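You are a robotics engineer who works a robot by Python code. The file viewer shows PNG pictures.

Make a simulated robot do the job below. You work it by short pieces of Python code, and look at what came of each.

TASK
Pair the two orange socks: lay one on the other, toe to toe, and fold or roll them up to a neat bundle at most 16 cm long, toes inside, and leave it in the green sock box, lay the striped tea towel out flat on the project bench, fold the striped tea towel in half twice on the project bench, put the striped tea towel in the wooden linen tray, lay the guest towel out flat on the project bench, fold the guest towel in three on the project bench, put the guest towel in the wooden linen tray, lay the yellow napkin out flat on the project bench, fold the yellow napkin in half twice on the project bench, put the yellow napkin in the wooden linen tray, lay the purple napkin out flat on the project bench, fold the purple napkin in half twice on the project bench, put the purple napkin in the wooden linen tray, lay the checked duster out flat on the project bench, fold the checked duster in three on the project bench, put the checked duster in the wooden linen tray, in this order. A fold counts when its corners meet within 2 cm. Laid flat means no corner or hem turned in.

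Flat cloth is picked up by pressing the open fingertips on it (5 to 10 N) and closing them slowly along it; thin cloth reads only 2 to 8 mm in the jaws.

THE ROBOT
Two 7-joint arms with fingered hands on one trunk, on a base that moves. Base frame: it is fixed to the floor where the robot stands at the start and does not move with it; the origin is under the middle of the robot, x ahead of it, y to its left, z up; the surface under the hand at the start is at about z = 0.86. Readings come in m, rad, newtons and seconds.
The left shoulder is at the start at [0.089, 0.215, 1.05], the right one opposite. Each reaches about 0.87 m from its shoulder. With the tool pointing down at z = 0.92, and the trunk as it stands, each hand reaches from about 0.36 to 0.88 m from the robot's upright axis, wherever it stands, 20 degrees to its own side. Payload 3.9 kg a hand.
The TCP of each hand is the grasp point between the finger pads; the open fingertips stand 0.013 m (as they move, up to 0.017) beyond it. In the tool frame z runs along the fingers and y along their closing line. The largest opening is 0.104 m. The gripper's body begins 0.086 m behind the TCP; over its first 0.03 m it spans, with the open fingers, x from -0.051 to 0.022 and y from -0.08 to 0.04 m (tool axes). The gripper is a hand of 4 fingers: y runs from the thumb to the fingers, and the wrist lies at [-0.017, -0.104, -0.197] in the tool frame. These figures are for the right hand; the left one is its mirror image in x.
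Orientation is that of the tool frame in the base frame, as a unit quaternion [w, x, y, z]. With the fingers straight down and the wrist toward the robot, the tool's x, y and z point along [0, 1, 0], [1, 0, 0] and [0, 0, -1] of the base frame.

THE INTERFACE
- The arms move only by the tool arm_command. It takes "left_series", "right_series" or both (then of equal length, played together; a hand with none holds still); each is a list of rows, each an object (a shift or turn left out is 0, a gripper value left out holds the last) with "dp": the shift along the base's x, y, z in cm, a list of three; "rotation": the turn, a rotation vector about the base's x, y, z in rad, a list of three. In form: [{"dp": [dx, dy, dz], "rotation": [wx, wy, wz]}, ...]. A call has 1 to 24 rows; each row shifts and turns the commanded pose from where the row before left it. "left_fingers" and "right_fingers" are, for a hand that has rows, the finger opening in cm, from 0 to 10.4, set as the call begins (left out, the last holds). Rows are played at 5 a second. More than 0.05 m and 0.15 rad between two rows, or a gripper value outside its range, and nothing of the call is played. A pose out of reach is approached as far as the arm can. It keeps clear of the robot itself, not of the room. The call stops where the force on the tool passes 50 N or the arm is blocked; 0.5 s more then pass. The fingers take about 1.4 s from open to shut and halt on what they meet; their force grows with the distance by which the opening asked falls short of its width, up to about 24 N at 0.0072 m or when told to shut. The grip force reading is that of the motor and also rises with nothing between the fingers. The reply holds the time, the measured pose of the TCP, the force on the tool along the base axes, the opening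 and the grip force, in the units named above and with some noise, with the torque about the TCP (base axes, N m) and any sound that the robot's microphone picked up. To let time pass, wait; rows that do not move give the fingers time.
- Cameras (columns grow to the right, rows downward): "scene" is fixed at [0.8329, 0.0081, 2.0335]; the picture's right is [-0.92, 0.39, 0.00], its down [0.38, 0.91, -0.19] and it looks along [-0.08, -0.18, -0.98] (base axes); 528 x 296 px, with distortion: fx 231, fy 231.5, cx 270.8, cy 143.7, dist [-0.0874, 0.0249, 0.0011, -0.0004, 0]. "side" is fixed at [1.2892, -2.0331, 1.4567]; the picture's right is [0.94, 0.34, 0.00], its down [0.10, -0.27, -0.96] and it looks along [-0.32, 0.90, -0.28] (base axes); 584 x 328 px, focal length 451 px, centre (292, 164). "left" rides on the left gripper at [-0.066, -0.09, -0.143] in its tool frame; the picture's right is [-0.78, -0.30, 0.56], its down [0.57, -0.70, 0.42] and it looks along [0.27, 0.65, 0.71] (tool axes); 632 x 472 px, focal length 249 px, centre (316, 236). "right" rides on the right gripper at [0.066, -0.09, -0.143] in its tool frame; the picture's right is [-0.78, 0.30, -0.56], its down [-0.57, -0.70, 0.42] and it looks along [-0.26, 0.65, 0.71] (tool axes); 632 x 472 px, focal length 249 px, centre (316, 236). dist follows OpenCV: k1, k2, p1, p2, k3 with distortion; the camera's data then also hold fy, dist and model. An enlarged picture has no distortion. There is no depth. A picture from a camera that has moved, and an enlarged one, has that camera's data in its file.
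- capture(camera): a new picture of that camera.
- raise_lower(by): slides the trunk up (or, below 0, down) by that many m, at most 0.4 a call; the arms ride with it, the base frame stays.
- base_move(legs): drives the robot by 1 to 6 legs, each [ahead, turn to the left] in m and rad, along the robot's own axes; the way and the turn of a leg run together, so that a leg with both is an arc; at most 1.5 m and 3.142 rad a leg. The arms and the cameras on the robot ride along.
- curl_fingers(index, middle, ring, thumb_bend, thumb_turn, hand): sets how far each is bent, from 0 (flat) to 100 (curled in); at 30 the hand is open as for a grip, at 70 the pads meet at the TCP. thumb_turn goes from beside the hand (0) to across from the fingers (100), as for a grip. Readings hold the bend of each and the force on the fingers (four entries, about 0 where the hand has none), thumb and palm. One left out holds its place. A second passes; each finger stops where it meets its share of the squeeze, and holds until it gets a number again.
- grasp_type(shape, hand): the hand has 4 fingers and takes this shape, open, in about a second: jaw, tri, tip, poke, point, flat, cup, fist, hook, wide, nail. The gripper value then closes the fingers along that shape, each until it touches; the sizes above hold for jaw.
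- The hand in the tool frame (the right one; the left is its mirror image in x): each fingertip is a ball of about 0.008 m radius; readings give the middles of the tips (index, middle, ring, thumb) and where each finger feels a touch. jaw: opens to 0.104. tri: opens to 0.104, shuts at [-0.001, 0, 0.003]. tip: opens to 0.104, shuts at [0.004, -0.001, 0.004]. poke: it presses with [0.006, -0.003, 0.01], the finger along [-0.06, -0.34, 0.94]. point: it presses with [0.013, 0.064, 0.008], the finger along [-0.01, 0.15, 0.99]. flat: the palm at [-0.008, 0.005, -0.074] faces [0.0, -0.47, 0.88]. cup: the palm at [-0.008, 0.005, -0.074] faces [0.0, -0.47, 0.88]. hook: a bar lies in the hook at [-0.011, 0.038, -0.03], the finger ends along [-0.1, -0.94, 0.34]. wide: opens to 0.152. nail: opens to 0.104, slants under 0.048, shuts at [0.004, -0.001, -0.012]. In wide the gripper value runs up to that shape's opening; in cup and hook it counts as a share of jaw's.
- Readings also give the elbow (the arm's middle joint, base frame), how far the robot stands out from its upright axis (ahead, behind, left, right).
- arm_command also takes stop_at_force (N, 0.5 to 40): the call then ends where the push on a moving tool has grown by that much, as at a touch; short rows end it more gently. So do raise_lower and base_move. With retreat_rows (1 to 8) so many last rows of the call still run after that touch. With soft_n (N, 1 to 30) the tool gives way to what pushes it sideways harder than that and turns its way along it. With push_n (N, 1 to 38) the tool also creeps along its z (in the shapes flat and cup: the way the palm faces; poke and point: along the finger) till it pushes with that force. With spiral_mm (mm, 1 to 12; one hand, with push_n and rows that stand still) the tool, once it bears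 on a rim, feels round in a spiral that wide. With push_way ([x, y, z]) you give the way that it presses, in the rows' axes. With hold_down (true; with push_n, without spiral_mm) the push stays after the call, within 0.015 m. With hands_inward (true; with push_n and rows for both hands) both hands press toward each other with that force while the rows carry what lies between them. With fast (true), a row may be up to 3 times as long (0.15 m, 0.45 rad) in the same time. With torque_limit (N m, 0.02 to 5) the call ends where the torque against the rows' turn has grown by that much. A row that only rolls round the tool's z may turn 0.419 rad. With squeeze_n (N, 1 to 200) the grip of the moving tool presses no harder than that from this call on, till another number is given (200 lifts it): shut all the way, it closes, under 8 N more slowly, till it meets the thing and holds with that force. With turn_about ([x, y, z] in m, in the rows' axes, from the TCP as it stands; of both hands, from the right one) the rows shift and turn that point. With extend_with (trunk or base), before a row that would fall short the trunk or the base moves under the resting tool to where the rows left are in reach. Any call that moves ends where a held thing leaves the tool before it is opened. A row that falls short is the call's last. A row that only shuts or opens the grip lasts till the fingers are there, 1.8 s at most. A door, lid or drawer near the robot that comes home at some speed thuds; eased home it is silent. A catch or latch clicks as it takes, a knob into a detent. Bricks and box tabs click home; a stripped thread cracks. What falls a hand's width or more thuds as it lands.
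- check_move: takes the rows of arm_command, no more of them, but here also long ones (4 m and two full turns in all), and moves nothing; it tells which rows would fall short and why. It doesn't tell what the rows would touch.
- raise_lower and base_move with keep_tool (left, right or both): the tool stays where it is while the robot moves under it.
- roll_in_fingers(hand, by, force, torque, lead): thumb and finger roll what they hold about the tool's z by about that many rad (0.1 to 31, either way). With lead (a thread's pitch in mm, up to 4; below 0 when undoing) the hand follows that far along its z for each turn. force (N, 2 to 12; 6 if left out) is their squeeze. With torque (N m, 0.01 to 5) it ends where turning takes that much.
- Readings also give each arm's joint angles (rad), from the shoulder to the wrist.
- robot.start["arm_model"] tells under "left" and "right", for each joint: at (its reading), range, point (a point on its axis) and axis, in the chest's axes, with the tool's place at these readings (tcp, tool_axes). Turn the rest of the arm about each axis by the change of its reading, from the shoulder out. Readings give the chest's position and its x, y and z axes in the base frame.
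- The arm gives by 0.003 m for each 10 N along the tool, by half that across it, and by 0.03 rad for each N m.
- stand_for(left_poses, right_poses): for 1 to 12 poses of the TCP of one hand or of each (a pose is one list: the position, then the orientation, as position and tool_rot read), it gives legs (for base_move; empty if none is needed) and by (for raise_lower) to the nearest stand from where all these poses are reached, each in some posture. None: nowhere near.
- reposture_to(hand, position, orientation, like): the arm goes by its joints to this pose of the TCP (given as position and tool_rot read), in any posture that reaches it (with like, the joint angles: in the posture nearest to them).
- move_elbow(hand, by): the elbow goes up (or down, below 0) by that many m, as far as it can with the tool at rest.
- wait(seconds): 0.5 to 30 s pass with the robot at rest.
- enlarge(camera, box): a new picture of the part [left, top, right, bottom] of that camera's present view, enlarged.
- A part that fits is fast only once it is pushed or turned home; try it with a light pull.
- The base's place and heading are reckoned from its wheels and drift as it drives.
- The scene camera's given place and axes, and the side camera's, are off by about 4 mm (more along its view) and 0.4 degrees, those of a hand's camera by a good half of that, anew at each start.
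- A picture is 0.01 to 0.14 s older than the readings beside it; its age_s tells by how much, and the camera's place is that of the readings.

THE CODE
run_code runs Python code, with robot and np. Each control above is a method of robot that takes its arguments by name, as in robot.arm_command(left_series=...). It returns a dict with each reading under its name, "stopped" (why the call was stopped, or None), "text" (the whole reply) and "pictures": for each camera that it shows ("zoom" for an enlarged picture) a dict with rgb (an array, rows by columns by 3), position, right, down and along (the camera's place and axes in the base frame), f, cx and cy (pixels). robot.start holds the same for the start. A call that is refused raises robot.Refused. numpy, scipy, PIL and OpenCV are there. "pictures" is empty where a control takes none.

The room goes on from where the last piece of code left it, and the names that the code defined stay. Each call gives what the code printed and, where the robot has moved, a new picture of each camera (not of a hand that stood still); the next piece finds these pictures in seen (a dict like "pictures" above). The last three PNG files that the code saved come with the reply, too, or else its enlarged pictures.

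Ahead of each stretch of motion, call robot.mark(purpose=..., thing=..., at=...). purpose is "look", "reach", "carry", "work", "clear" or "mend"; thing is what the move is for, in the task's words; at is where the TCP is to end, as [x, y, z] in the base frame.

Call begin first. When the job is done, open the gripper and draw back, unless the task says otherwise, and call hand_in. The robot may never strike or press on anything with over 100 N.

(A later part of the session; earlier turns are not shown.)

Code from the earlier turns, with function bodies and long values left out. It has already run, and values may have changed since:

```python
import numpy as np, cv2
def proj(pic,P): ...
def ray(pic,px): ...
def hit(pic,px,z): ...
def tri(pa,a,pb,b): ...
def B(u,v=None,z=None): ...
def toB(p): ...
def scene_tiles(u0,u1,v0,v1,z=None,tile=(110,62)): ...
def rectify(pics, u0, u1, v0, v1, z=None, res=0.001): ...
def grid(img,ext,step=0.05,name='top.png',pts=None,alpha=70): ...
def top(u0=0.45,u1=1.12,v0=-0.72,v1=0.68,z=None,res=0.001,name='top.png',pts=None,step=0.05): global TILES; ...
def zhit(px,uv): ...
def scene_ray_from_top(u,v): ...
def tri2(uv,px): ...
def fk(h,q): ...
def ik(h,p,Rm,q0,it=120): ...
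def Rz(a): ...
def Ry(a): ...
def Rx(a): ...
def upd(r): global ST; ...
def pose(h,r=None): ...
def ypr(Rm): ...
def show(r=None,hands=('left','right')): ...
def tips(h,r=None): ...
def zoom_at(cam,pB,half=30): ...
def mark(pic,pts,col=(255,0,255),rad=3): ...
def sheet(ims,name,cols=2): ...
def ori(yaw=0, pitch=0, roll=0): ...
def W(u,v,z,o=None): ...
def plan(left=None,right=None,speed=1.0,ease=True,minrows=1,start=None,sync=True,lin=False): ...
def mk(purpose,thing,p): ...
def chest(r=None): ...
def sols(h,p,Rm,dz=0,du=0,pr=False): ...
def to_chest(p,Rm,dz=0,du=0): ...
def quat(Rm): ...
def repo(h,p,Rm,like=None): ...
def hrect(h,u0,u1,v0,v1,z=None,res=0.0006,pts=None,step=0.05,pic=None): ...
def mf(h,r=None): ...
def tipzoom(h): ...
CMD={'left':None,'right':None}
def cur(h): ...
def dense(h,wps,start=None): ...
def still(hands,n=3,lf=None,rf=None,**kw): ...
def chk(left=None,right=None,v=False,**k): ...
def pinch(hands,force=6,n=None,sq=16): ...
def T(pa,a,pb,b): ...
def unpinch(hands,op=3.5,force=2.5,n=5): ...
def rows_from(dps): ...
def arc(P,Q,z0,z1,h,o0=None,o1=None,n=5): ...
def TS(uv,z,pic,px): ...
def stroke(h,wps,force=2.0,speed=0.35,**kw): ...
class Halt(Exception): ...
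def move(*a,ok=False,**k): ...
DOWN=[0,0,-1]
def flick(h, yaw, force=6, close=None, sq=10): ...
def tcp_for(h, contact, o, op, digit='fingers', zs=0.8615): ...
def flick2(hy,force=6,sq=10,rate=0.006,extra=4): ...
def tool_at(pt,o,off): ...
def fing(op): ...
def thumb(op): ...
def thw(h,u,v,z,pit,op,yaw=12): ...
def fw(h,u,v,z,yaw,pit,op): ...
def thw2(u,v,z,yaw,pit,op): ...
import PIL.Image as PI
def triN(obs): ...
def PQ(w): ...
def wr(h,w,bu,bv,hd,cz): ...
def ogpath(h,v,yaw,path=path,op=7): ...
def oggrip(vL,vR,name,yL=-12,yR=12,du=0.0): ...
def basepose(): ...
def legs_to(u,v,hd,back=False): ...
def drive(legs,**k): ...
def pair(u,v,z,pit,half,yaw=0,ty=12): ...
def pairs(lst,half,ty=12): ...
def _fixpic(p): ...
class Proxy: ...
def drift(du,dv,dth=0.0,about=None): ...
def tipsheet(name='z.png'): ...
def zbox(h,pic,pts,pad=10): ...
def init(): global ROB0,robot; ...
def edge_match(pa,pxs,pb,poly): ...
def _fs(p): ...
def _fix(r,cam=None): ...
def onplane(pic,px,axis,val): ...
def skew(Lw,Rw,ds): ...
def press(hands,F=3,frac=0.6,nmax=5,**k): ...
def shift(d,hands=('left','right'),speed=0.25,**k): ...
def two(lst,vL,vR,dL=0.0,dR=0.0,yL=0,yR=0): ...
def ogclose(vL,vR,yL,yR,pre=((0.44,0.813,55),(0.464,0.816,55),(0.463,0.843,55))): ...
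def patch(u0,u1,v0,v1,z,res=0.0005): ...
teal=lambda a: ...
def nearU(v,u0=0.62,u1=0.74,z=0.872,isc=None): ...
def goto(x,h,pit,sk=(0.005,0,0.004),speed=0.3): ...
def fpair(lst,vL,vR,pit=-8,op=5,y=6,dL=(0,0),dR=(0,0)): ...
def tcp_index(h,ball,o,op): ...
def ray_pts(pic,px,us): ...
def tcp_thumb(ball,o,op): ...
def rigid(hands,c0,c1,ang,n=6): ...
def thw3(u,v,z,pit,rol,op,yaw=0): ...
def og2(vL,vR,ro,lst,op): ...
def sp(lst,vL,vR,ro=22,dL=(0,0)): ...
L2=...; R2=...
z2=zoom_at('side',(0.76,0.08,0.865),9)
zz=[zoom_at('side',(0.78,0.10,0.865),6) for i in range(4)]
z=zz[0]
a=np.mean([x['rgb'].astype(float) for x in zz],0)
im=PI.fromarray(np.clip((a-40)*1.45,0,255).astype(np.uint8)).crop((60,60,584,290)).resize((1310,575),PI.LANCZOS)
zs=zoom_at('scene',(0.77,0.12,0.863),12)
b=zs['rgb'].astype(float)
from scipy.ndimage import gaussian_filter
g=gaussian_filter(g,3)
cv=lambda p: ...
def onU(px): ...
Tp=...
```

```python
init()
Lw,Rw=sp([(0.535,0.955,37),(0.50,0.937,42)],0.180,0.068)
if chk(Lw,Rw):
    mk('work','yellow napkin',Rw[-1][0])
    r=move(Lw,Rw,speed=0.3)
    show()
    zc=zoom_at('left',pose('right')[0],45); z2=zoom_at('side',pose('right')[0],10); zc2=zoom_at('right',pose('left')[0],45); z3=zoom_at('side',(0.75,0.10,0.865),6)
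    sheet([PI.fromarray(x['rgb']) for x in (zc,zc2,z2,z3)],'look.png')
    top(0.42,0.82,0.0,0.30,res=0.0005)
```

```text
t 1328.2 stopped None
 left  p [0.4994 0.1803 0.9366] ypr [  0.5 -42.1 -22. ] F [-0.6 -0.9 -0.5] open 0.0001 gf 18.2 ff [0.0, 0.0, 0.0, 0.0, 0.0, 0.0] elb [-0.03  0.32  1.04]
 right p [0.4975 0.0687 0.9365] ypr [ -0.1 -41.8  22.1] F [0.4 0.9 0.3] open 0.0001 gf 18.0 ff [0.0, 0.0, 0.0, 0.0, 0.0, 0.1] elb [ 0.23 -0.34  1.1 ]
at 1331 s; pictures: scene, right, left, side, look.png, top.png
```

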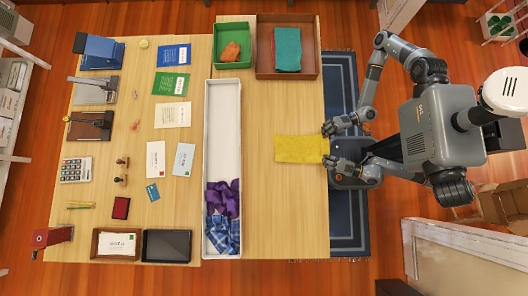

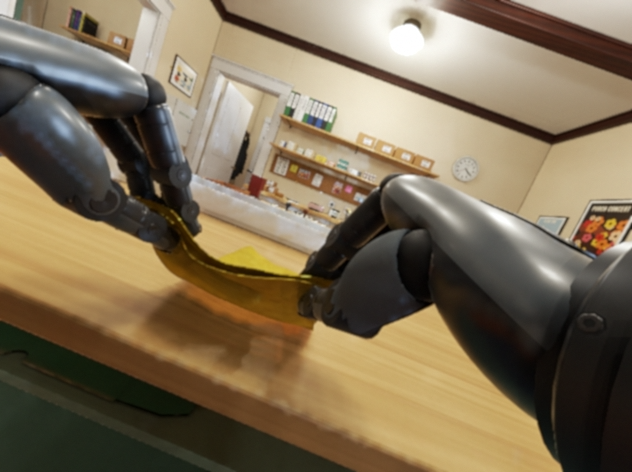

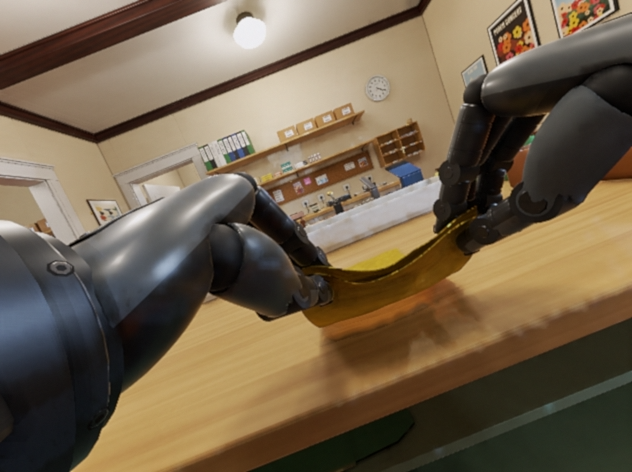

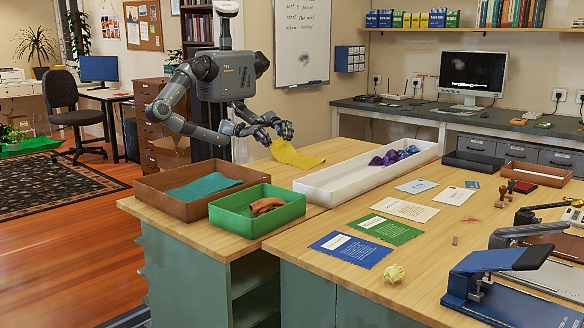

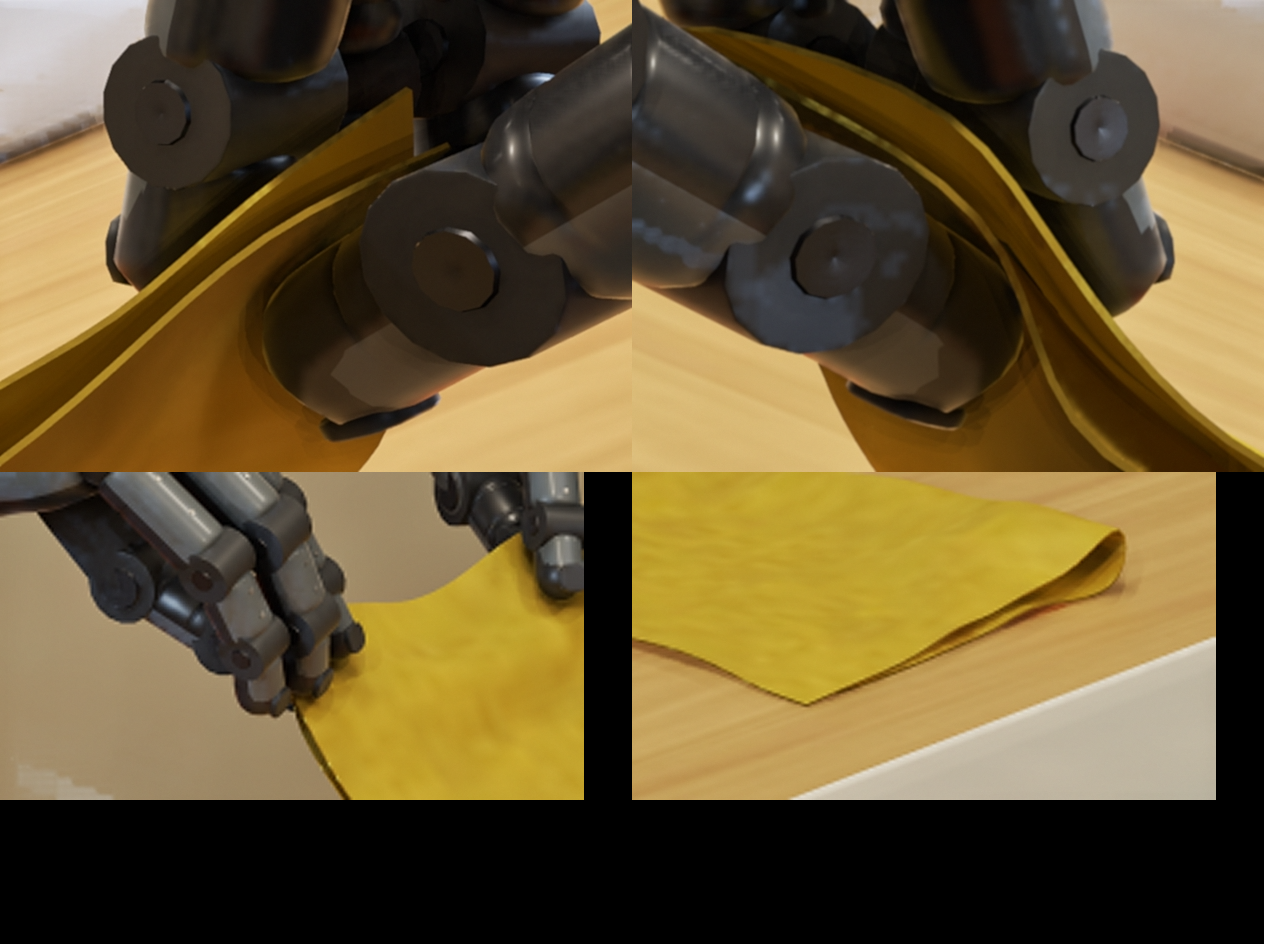

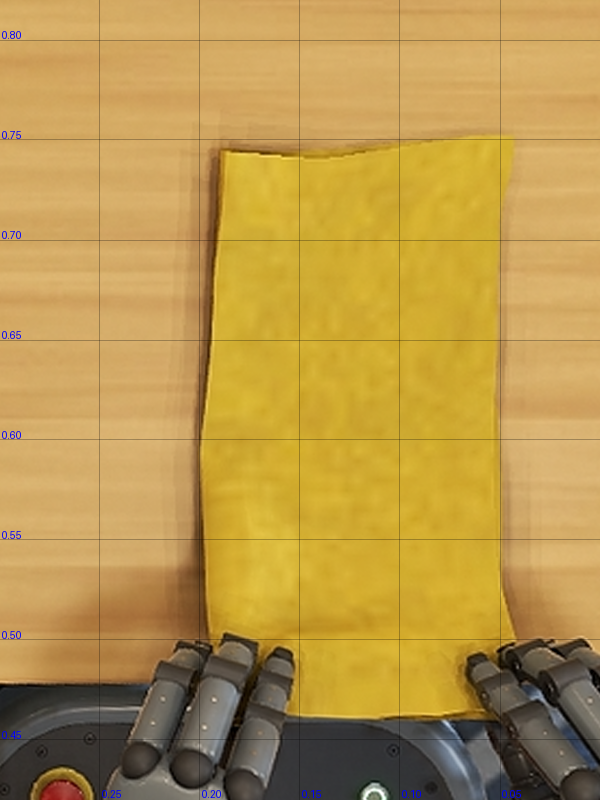

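```python
init()
p,R=pose('right')
for nm,px in (('T',(407,88)),('B',(447,143))):
    for v in (0.060,0.055,0.050,0.045):
        q=onplane(zc,px,1,v); print(nm,q,'tool',(R.T@(q-p)).round(4),'rel',(q-p).round(4))
p,R=pose('left')
for v in (0.19,0.20,0.205):
    q=onplane(zc2,(50,35),1,v); print('crease',q,(q-p).round(4),(R.T@(q-p)).round(4))
```

```text
T [0.491 0.06  0.95 ] tool [-0.0027  0.0042 -0.0166] rel [-0.0065 -0.0087  0.0135]
T [0.498 0.055 0.948] tool [-0.0096  0.0081 -0.0128] rel [ 0.0005 -0.0137  0.0115]
T [0.505 0.05  0.946] tool [-0.0166  0.0119 -0.009 ] rel [ 0.0075 -0.0187  0.0095]
T [0.513 0.045 0.944] tool [-0.0238  0.0166 -0.0045] rel [ 0.0155 -0.0237  0.0075]
B [0.487 0.06  0.945] tool [-0.0031 -0.0021 -0.0156] rel [-0.0105 -0.0087  0.0085]
B [0.495 0.055 0.942] tool [-0.0106  0.0018 -0.0105] rel [-0.0025 -0.0137  0.0055]
B [0.502 0.05  0.94 ] tool [-0.0175  0.0057 -0.0067] rel [ 0.0045 -0.0187  0.0035]
B [0.509 0.045 0.938] tool [-0.0244  0.0096 -0.0028] rel [ 0.0115 -0.0237  0.0015]
crease [0.471 0.19  0.954] [-0.0284  0.0097  0.0174] [-0.0027 -0.0094 -0.0333]
crease [0.483 0.2   0.95 ] [-0.0164  0.0197  0.0134] [ 0.0107 -0.0031 -0.0268]
crease [0.49  0.205 0.949] [-0.0094  0.0247  0.0124] [ 0.0173  0.0015 -0.0235]
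at 1331 s; pictures: none, as the robot has not moved
```

```python
init()
path=[(0.535,0.967,30),(0.58,0.997,14),(0.63,0.993,-5),(0.675,0.962,-20),(0.705,0.918,-32)]
Lw=[W(u-0.009*i/4,0.177-0.007*i/4,z_,ori(0,p_,-22)) for i,(u,z_,p_) in enumerate(path)]
Rw=[W(u,0.066-0.006*i/4,z_,ori(0,p_,22)) for i,(u,z_,p_) in enumerate(path)]
if chk(Lw+[W(0.717,0.17,0.889,ori(0,-40,-22))],Rw+[W(0.728,0.06,0.889,ori(0,-40,22))]):
    mk('work','yellow napkin',Rw[-1][0])
    r=move(Lw,Rw,speed=0.35)
    show()
    top(0.52,0.82,-0.02,0.28,res=0.0005)
    zl=zoom_at('left',(0.70,0.11,0.88),150); zr=zoom_at('right',(0.70,0.11,0.88),150); z=zoom_at('side',(0.68,0.08,0.88),24)
    sheet([PI.fromarray(x['rgb']) for x in (zl,zr,z)],'look.png')
```

```text
t 1338.0 stopped None
 left  p [0.6956 0.1686 0.9176] ypr [  0.1  31.9 -21.5] F [ 0.8 -1.3  0.9] open 0.0001 gf 17.6 ff [0.1, 0.1, 0.0, 0.1, 0.0, 0.0] elb [0.38 0.38 1.06]
 right p [0.7062 0.0574 0.9178] ypr [ 0.1 32.  21.8] F [0.5 0.8 0. ] open 0.0001 gf 17.8 ff [0.0, 0.1, 0.0, 0.0, 0.1, 0.1] elb [ 0.43 -0.23  1.19]
at 1340 s; pictures: scene, right, left, side, top.png, look.png
```

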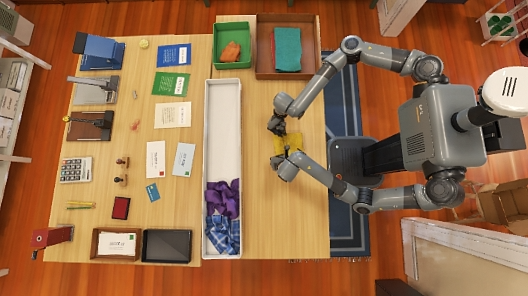

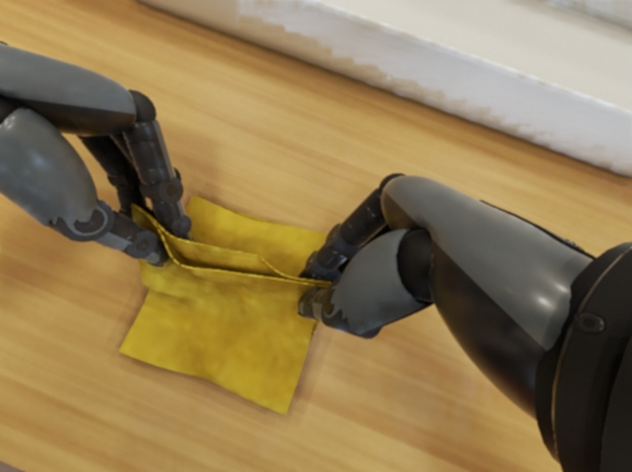

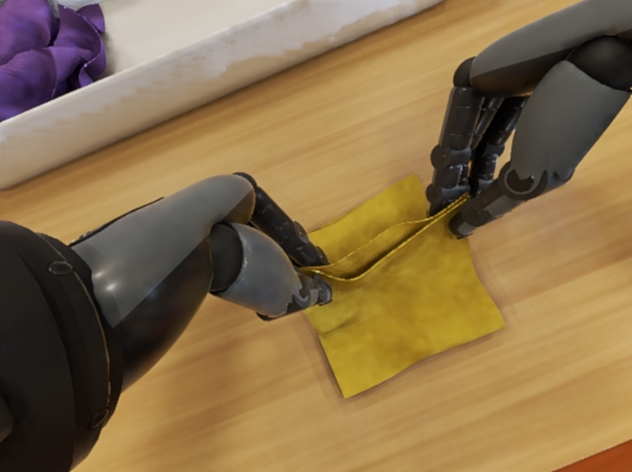

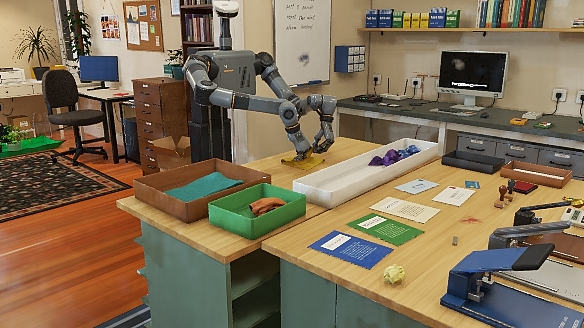

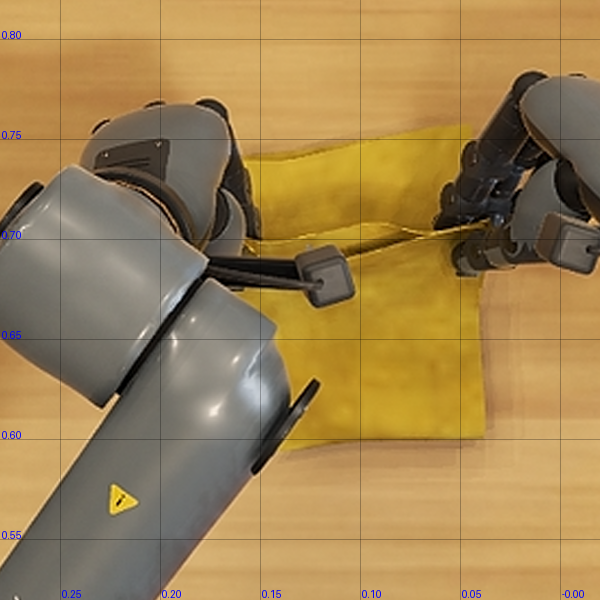

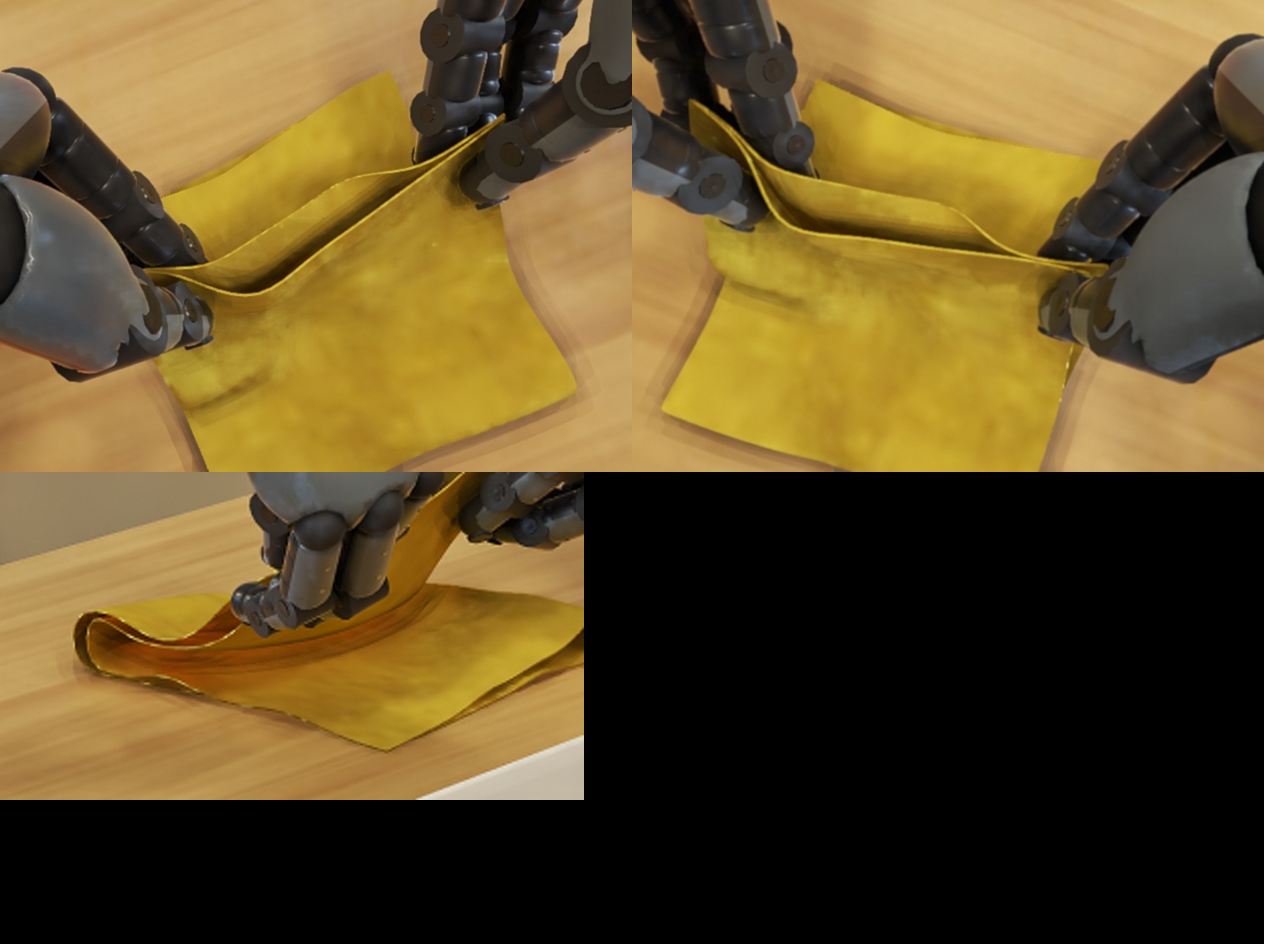

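```python
init()
Lw=[W(0.710,0.17,0.902,ori(0,-37,-22)),W(0.722,0.170,0.890,ori(0,-41,-22))]
Rw=[W(0.721,0.061,0.902,ori(0,-37,22)),W(0.733,0.061,0.890,ori(0,-41,22))]
if chk(Lw,Rw):
    mk('work','yellow napkin',Rw[-1][0])
    r=move(Lw,Rw,speed=0.2)
    show(); print(tips('right'))
    top(0.52,0.82,-0.02,0.28,res=0.0005)
    zl=zoom_at('left',(0.735,0.06,0.88),60); zr=zoom_at('right',(0.725,0.18,0.88),60); z=zoom_at('side',(0.70,0.08,0.88),20)
    sheet([PI.fromarray(x['rgb']) for x in (zl,zr,z)],'look.png')
```

```text
t 1344.9 stopped None
 left  p [0.7216 0.1699 0.8892] ypr [  0.1  41.1 -21.7] F [-0.5 -0.  -0.5] open 0.0001 gf 17.9 ff [0.1, 0.0, 0.1, 0.1, 0.0, 0.1] elb [0.42 0.35 1.1 ]
 right p [0.7333 0.0629 0.8904] ypr [ 0.1 40.8 22.3] F [ 0.5 -0.1  0.4] open 0.0001 gf 17.5 ff [0.0, 0.1, 0.1, 0.0, 0.0, 0.0] elb [ 0.45 -0.15  1.18]
[[0.73508411 0.07054599 0.888167  ]
 [0.72921996 0.05451823 0.88287521]
 [0.72567514 0.03550197 0.88210334]
 [0.72252261 0.06307773 0.8965577 ]]
at 1347 s; pictures: scene, right, left, side, top.png, look.png
```

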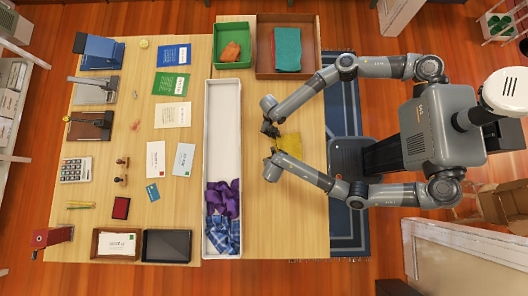

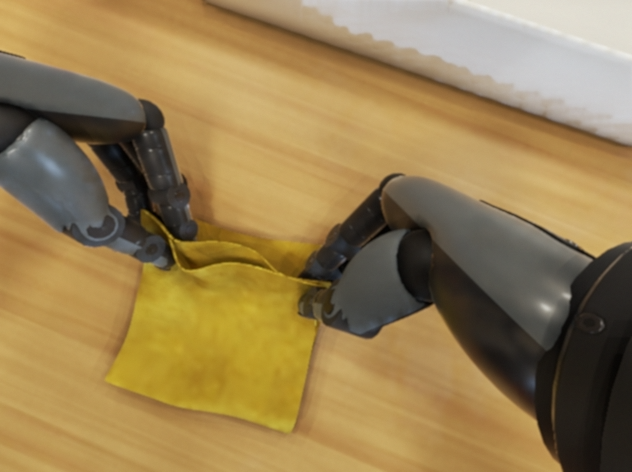

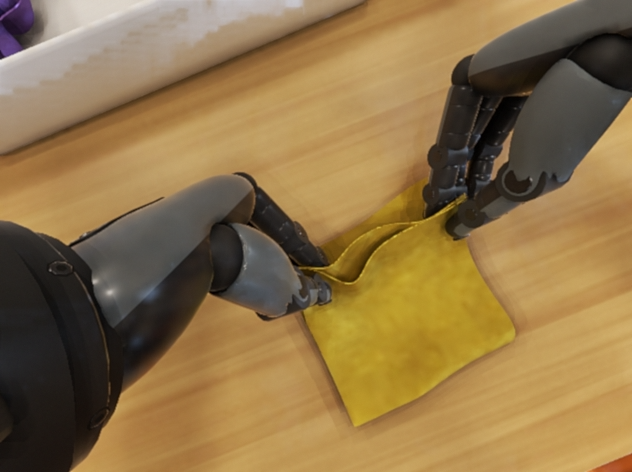

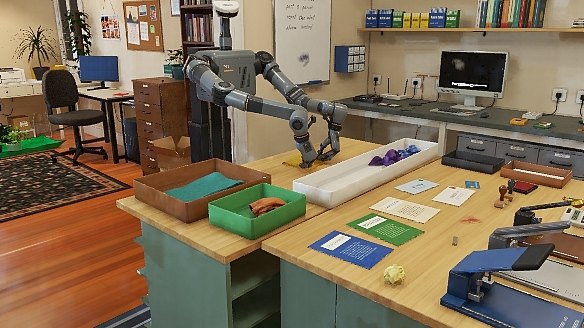

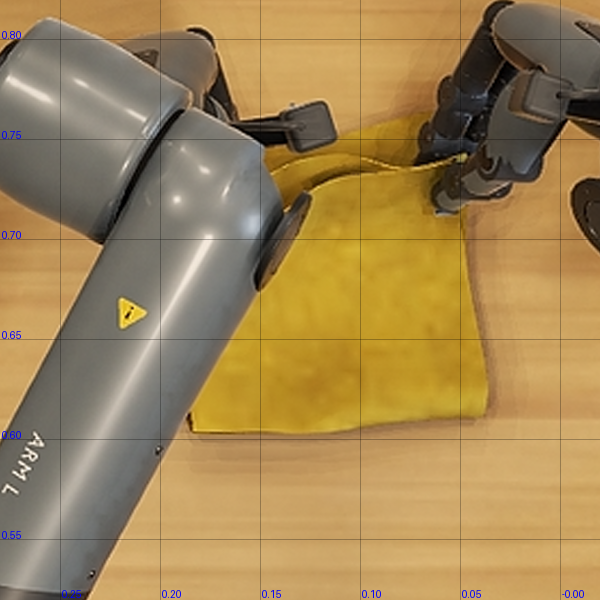

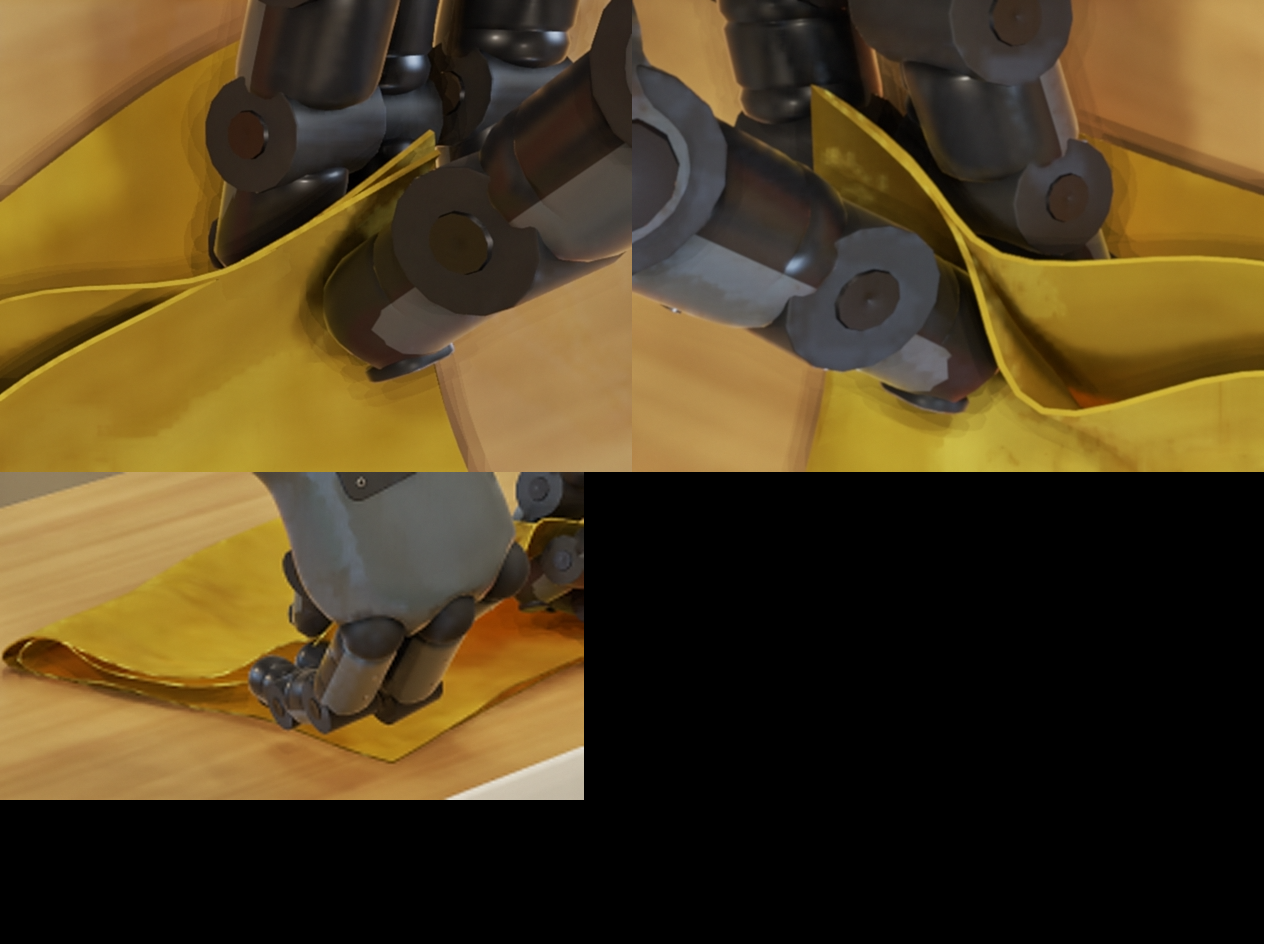

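```python
init()
print(onplane(z,(393,290),2,0.863))
mk('clear','yellow napkin',(0.78,0.055,0.893))
Lw=[W(0.726,0.170,0.892,ori(0,-40,-22))]; Rw=[W(0.738,0.061,0.892,ori(0,-40,22))]
L2=[W(0.772,0.174,0.894,ori(0,-31,-22)),W(0.785,0.20,0.935,ori(0,-15,-18)),W(0.74,0.30,0.99,ori(-15,5,-5))]
R2=[W(0.782,0.057,0.894,ori(0,-31,22)),W(0.79,0.03,0.935,ori(4,-15,18)),W(0.73,-0.05,0.98,ori(45,-5,5))]
if chk(Lw+L2,Rw+R2):
    r=move(Lw,Rw,speed=0.2,minrows=3,lf=2.4,rf=2.4)
    r=move(L2,R2,speed=0.45)
    show()
    top(0.55,0.82,-0.02,0.26,res=0.0004)
    z=zoom_at('side',(0.755,0.07,0.868),6); z2=zoom_at('side',(0.70,0.11,0.87),20); zr=zoom_at('right',(0.755,0.055,0.868),45)
    sheet([PI.fromarray(x['rgb']) for x in (z,z2,zr)],'look.png')
```

```text
[0.766 0.048 0.863]
t 1353.4 stopped None
 left  p [0.7393 0.2987 0.9887] ypr [-14.8  -5.   -4.7] F [ 0.4  0.5 -0.9] open 0.0253 gf 0.0 ff [0.1, 0.1, 0.0, 0.0, 0.1, 0.0] elb [0.32 0.49 1.06]
 right p [ 0.7323 -0.0483  0.9807] ypr [44.9  4.9  5.2] F [-0.8 -0.7  0.6] open 0.0241 gf 0.0 ff [0.0, 0.0, 0.0, 0.0, 0.1, 0.1] elb [ 0.39 -0.3   1.23]
at 1353 s; pictures: scene, right, left, side, top.png, look.png
```

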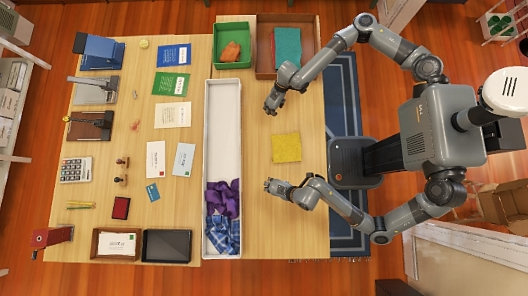

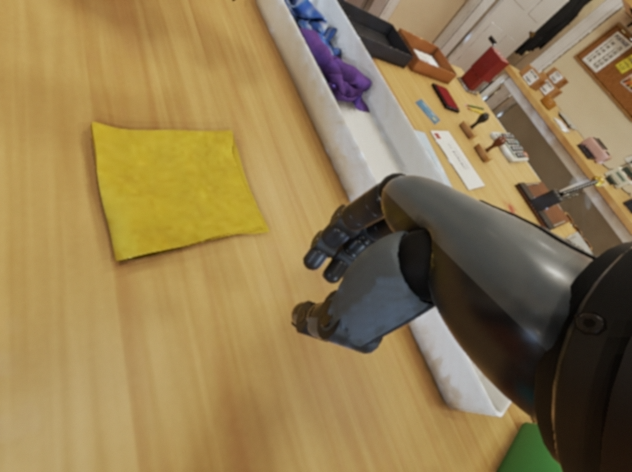

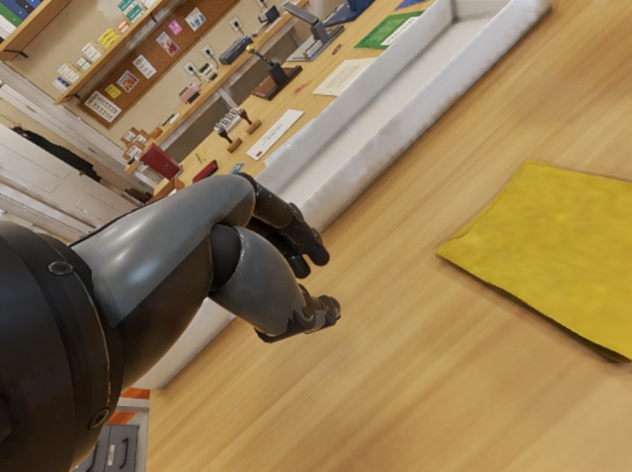

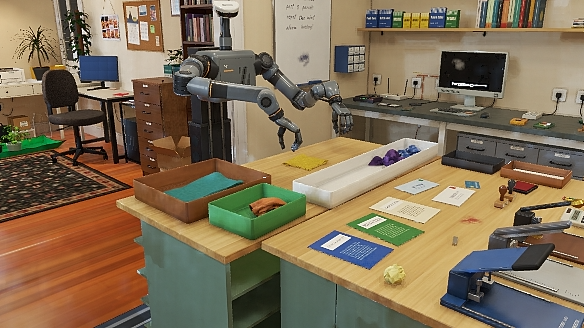

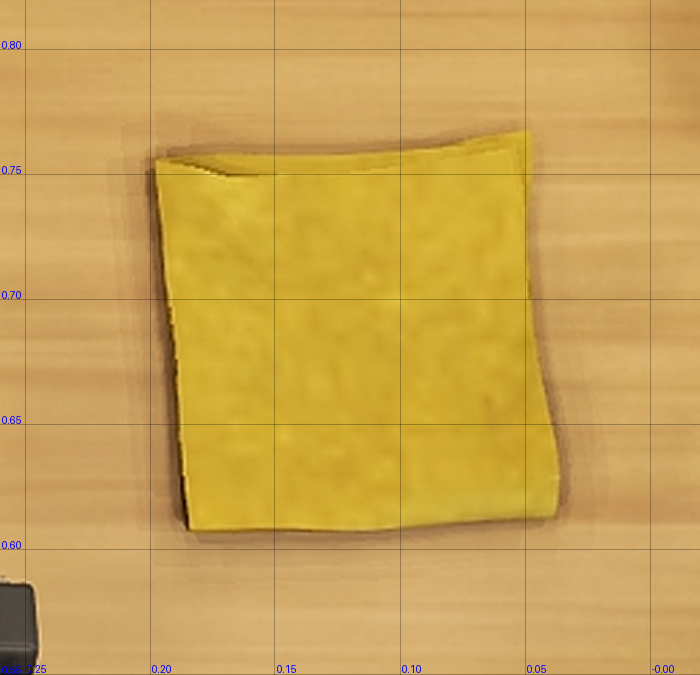

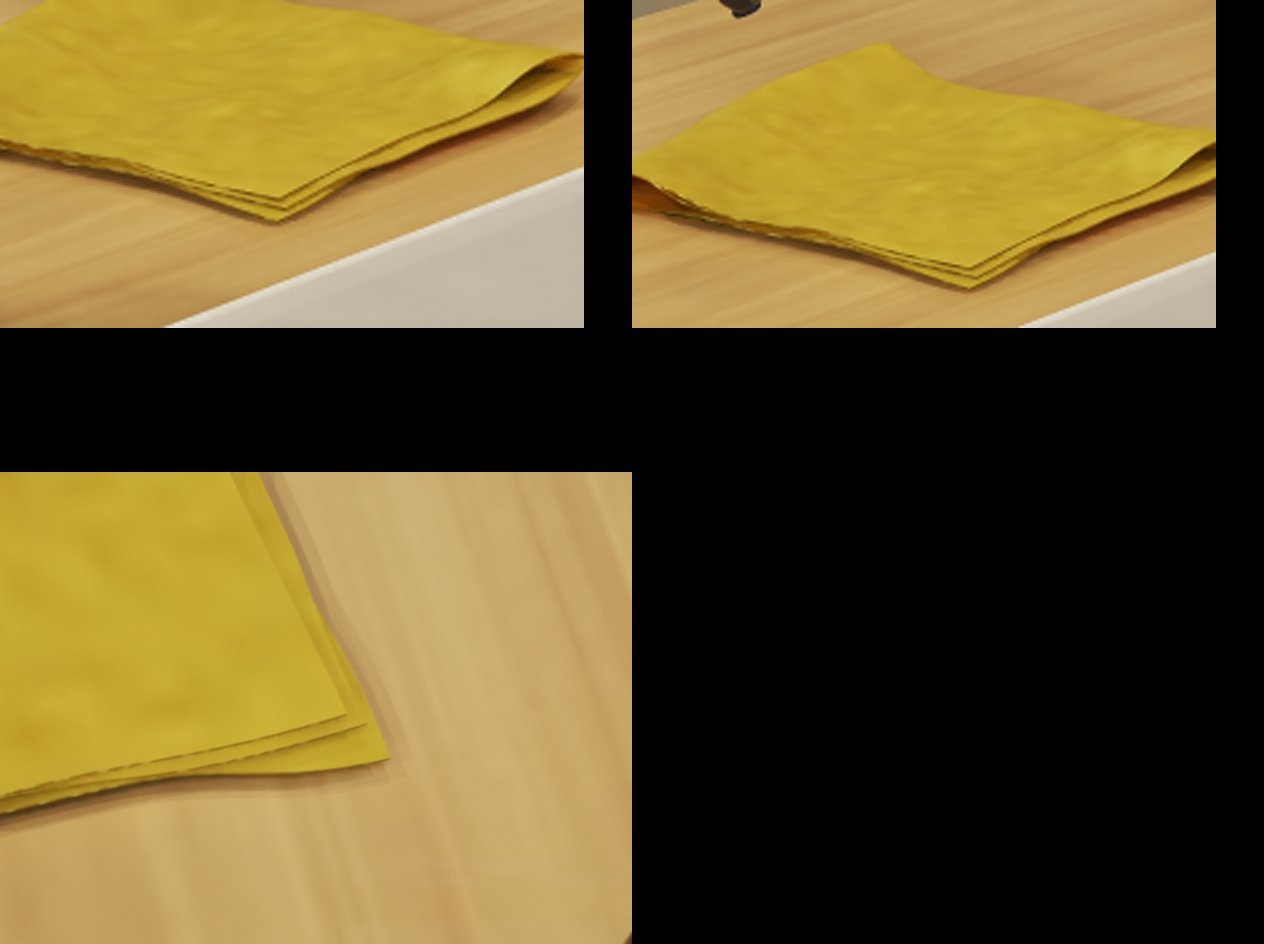

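```python
init()
def spin(h,c0,c1,y0,ang,z=0.872,n=8,op=6,pit=-8):
    return [fw(h,c0[0]+(c1[0]-c0[0])*i/n,c0[1]+(c1[1]-c0[1])*i/n,z,y0+ang*i/n,pit,op) for i in range(n+1)]
for y0 in (150,135,120):
    ws=spin('right',(0.685,0.117),(0.523,0.125),y0,-181)
    print(y0); chk(None,[fw('right',0.70,0.05,0.94,95,-8,6),fw('right',0.685,0.117,0.90,y0,-8,6)]+ws)
```

```text
150
38 rows: right hand would fall short: row 7 (row 7: the arm is stretched; short by 0.007 m and 0.07 rad; another posture of the arm reaches the last pose; with extend_with the robot looks for a place from which the rows are in reach)
135
120
at 1353 s; pictures: scene, side
```

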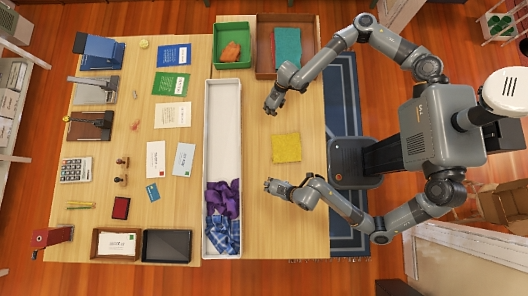

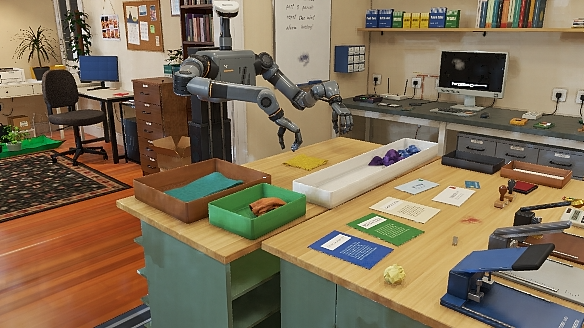

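```python
init()
Rw=[fw('right',0.70,0.05,0.94,95,-8,6),fw('right',0.685,0.117,0.90,135,-8,6),fw('right',0.685,0.117,0.881,135,-8,6)]
Lw=[W(0.68,0.34,0.99,ori(-10,10,-5)),W(0.62,0.37,0.98,ori(-8,15,-8)),W(0.60,0.37,0.975,ori(-8,17,-10))]
ws=spin('right',(0.685,0.117),(0.605,0.122),135,-181)[1:]
if chk(Lw+[Lw[-1]]*8,Rw+ws):
    mk('reach','yellow napkin',Rw[-1][0])
    r=move(Lw,Rw,speed=0.6,lf=7,rf=6)
    press(['right'],4)
    print(tips('right'))
    z0=tips('right')[1][2]
    ws=spin('right',(0.685,0.117),(0.605,0.122),135,-181,z=z0)[1:]
    mk('carry','yellow napkin',ws[-1][0])
    r=move(None,ws,speed=0.55,push_n=4,push_way=DOWN)
    show(hands=['right']); print(tips('right'))
    top(0.42,0.78,-0.02,0.28,res=0.0005)
    z=zoom_at('side',(0.60,0.11,0.87),24)
    sheet([PI.fromarray(z['rgb']),hrect('right',0.48,0.75,0.0,0.27,res=0.0005,z=0.868),hrect('left',0.48,0.75,0.0,0.27,res=0.0005,z=0.868)],'look.png')
```

```text
press [([0.7101, 0.0897, 0.8796], 4.3)]
[[0.67705677 0.10782728 0.87092669]
 [0.69171069 0.12385549 0.8706117 ]
 [0.70741606 0.13856042 0.87435422]
 [0.73822091 0.06245621 0.8820938 ]]
t 1371.6 stopped None
 right p [0.5784 0.1497 0.8791] ypr [-46.    8.4   0.3] F [1.5 0.4 3.4] open 0.0601 gf 0.1 ff [0.1, 0.1, 0.1, 0.0, 0.0, 0.0] elb [ 0.34 -0.11  1.02]
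[[0.61150341 0.12987504 0.87003974]
 [0.59499534 0.11645111 0.86999859]
 [0.57999435 0.10086738 0.87321227]
 [0.55094495 0.17753378 0.88210525]]
at 1372 s; pictures: scene, right, left, side, top.png, look.png
```

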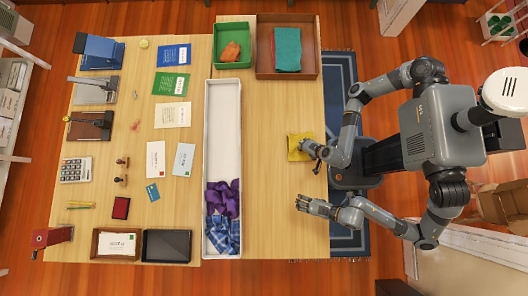

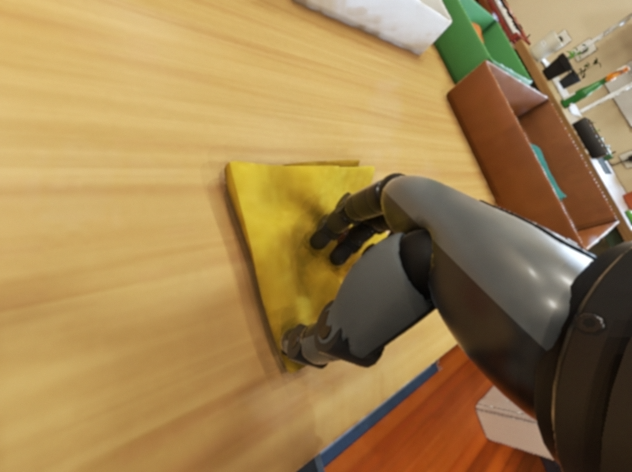

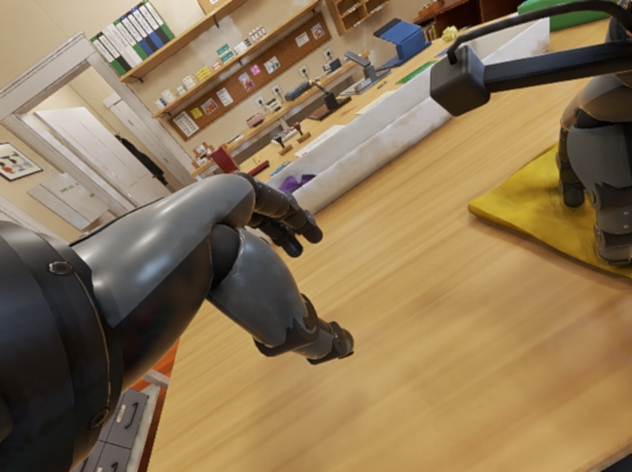

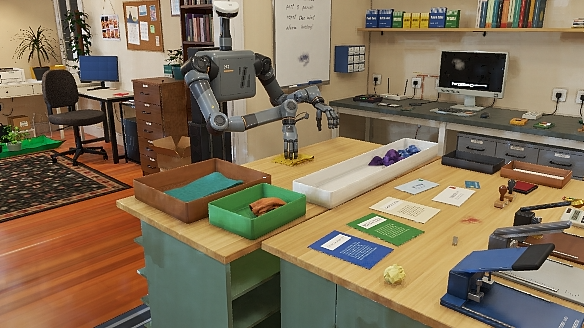

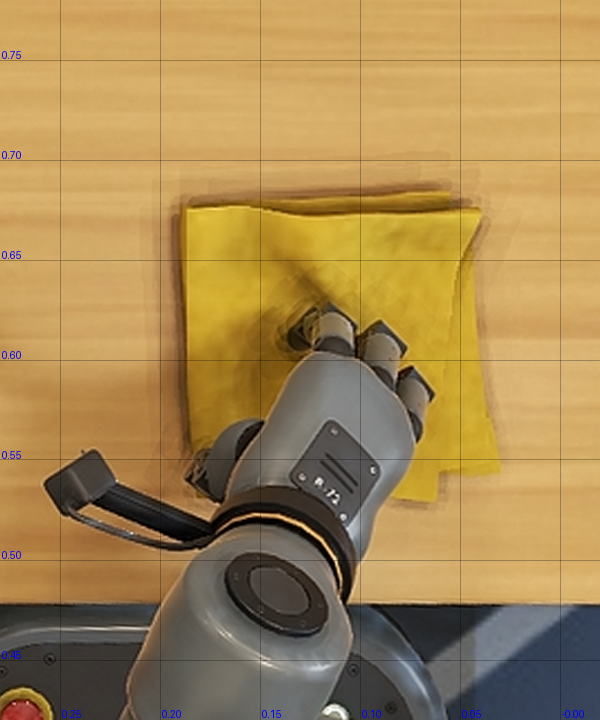

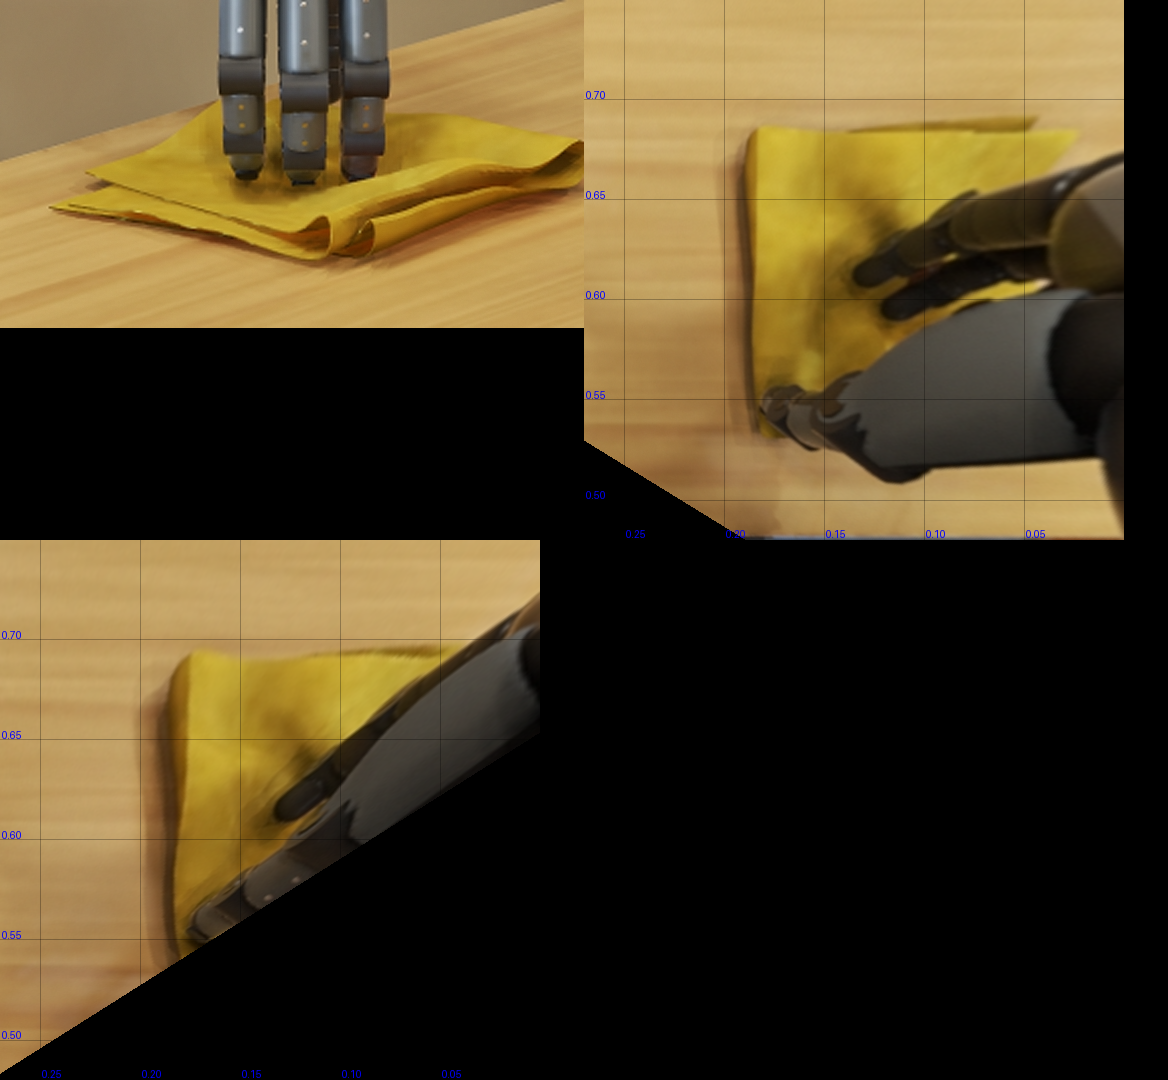

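```python
init()
tp=tips('right'); c=(tp[0]+tp[1])/2
ws=spin('right',c[:2],c[:2],-46,36,z=c[2],n=3)[1:]
CMD['right']=None
mk('mend','yellow napkin',ws[-1][0])
r=move(None,ws,speed=0.35,push_n=4,push_way=DOWN)
show(hands=['right']); print(tips('right'))
top(0.42,0.78,-0.02,0.28,res=0.0005)
z=zoom_at('side',(0.60,0.09,0.87),24)
sheet([PI.fromarray(z['rgb']),hrect('right',0.48,0.75,0.0,0.27,res=0.0005,z=0.868)],'look.png')
```

```text
t 1374.9 stopped None
 right p [0.5658 0.1297 0.8784] ypr [-9.9  7.8 -0.2] F [-0.2  0.6  5.5] open 0.0602 gf 0.0 ff [0.1, 0.0, 0.1, 0.0, 0.0, 0.0] elb [ 0.34 -0.19  1.04]
[[0.60334151 0.13285824 0.86842202]
 [0.59885982 0.11252892 0.86972323]
 [0.59591692 0.09112697 0.87311527]
 [0.52716031 0.13596492 0.88103846]]
at 1375 s; pictures: scene, right, side, top.png, look.png
```

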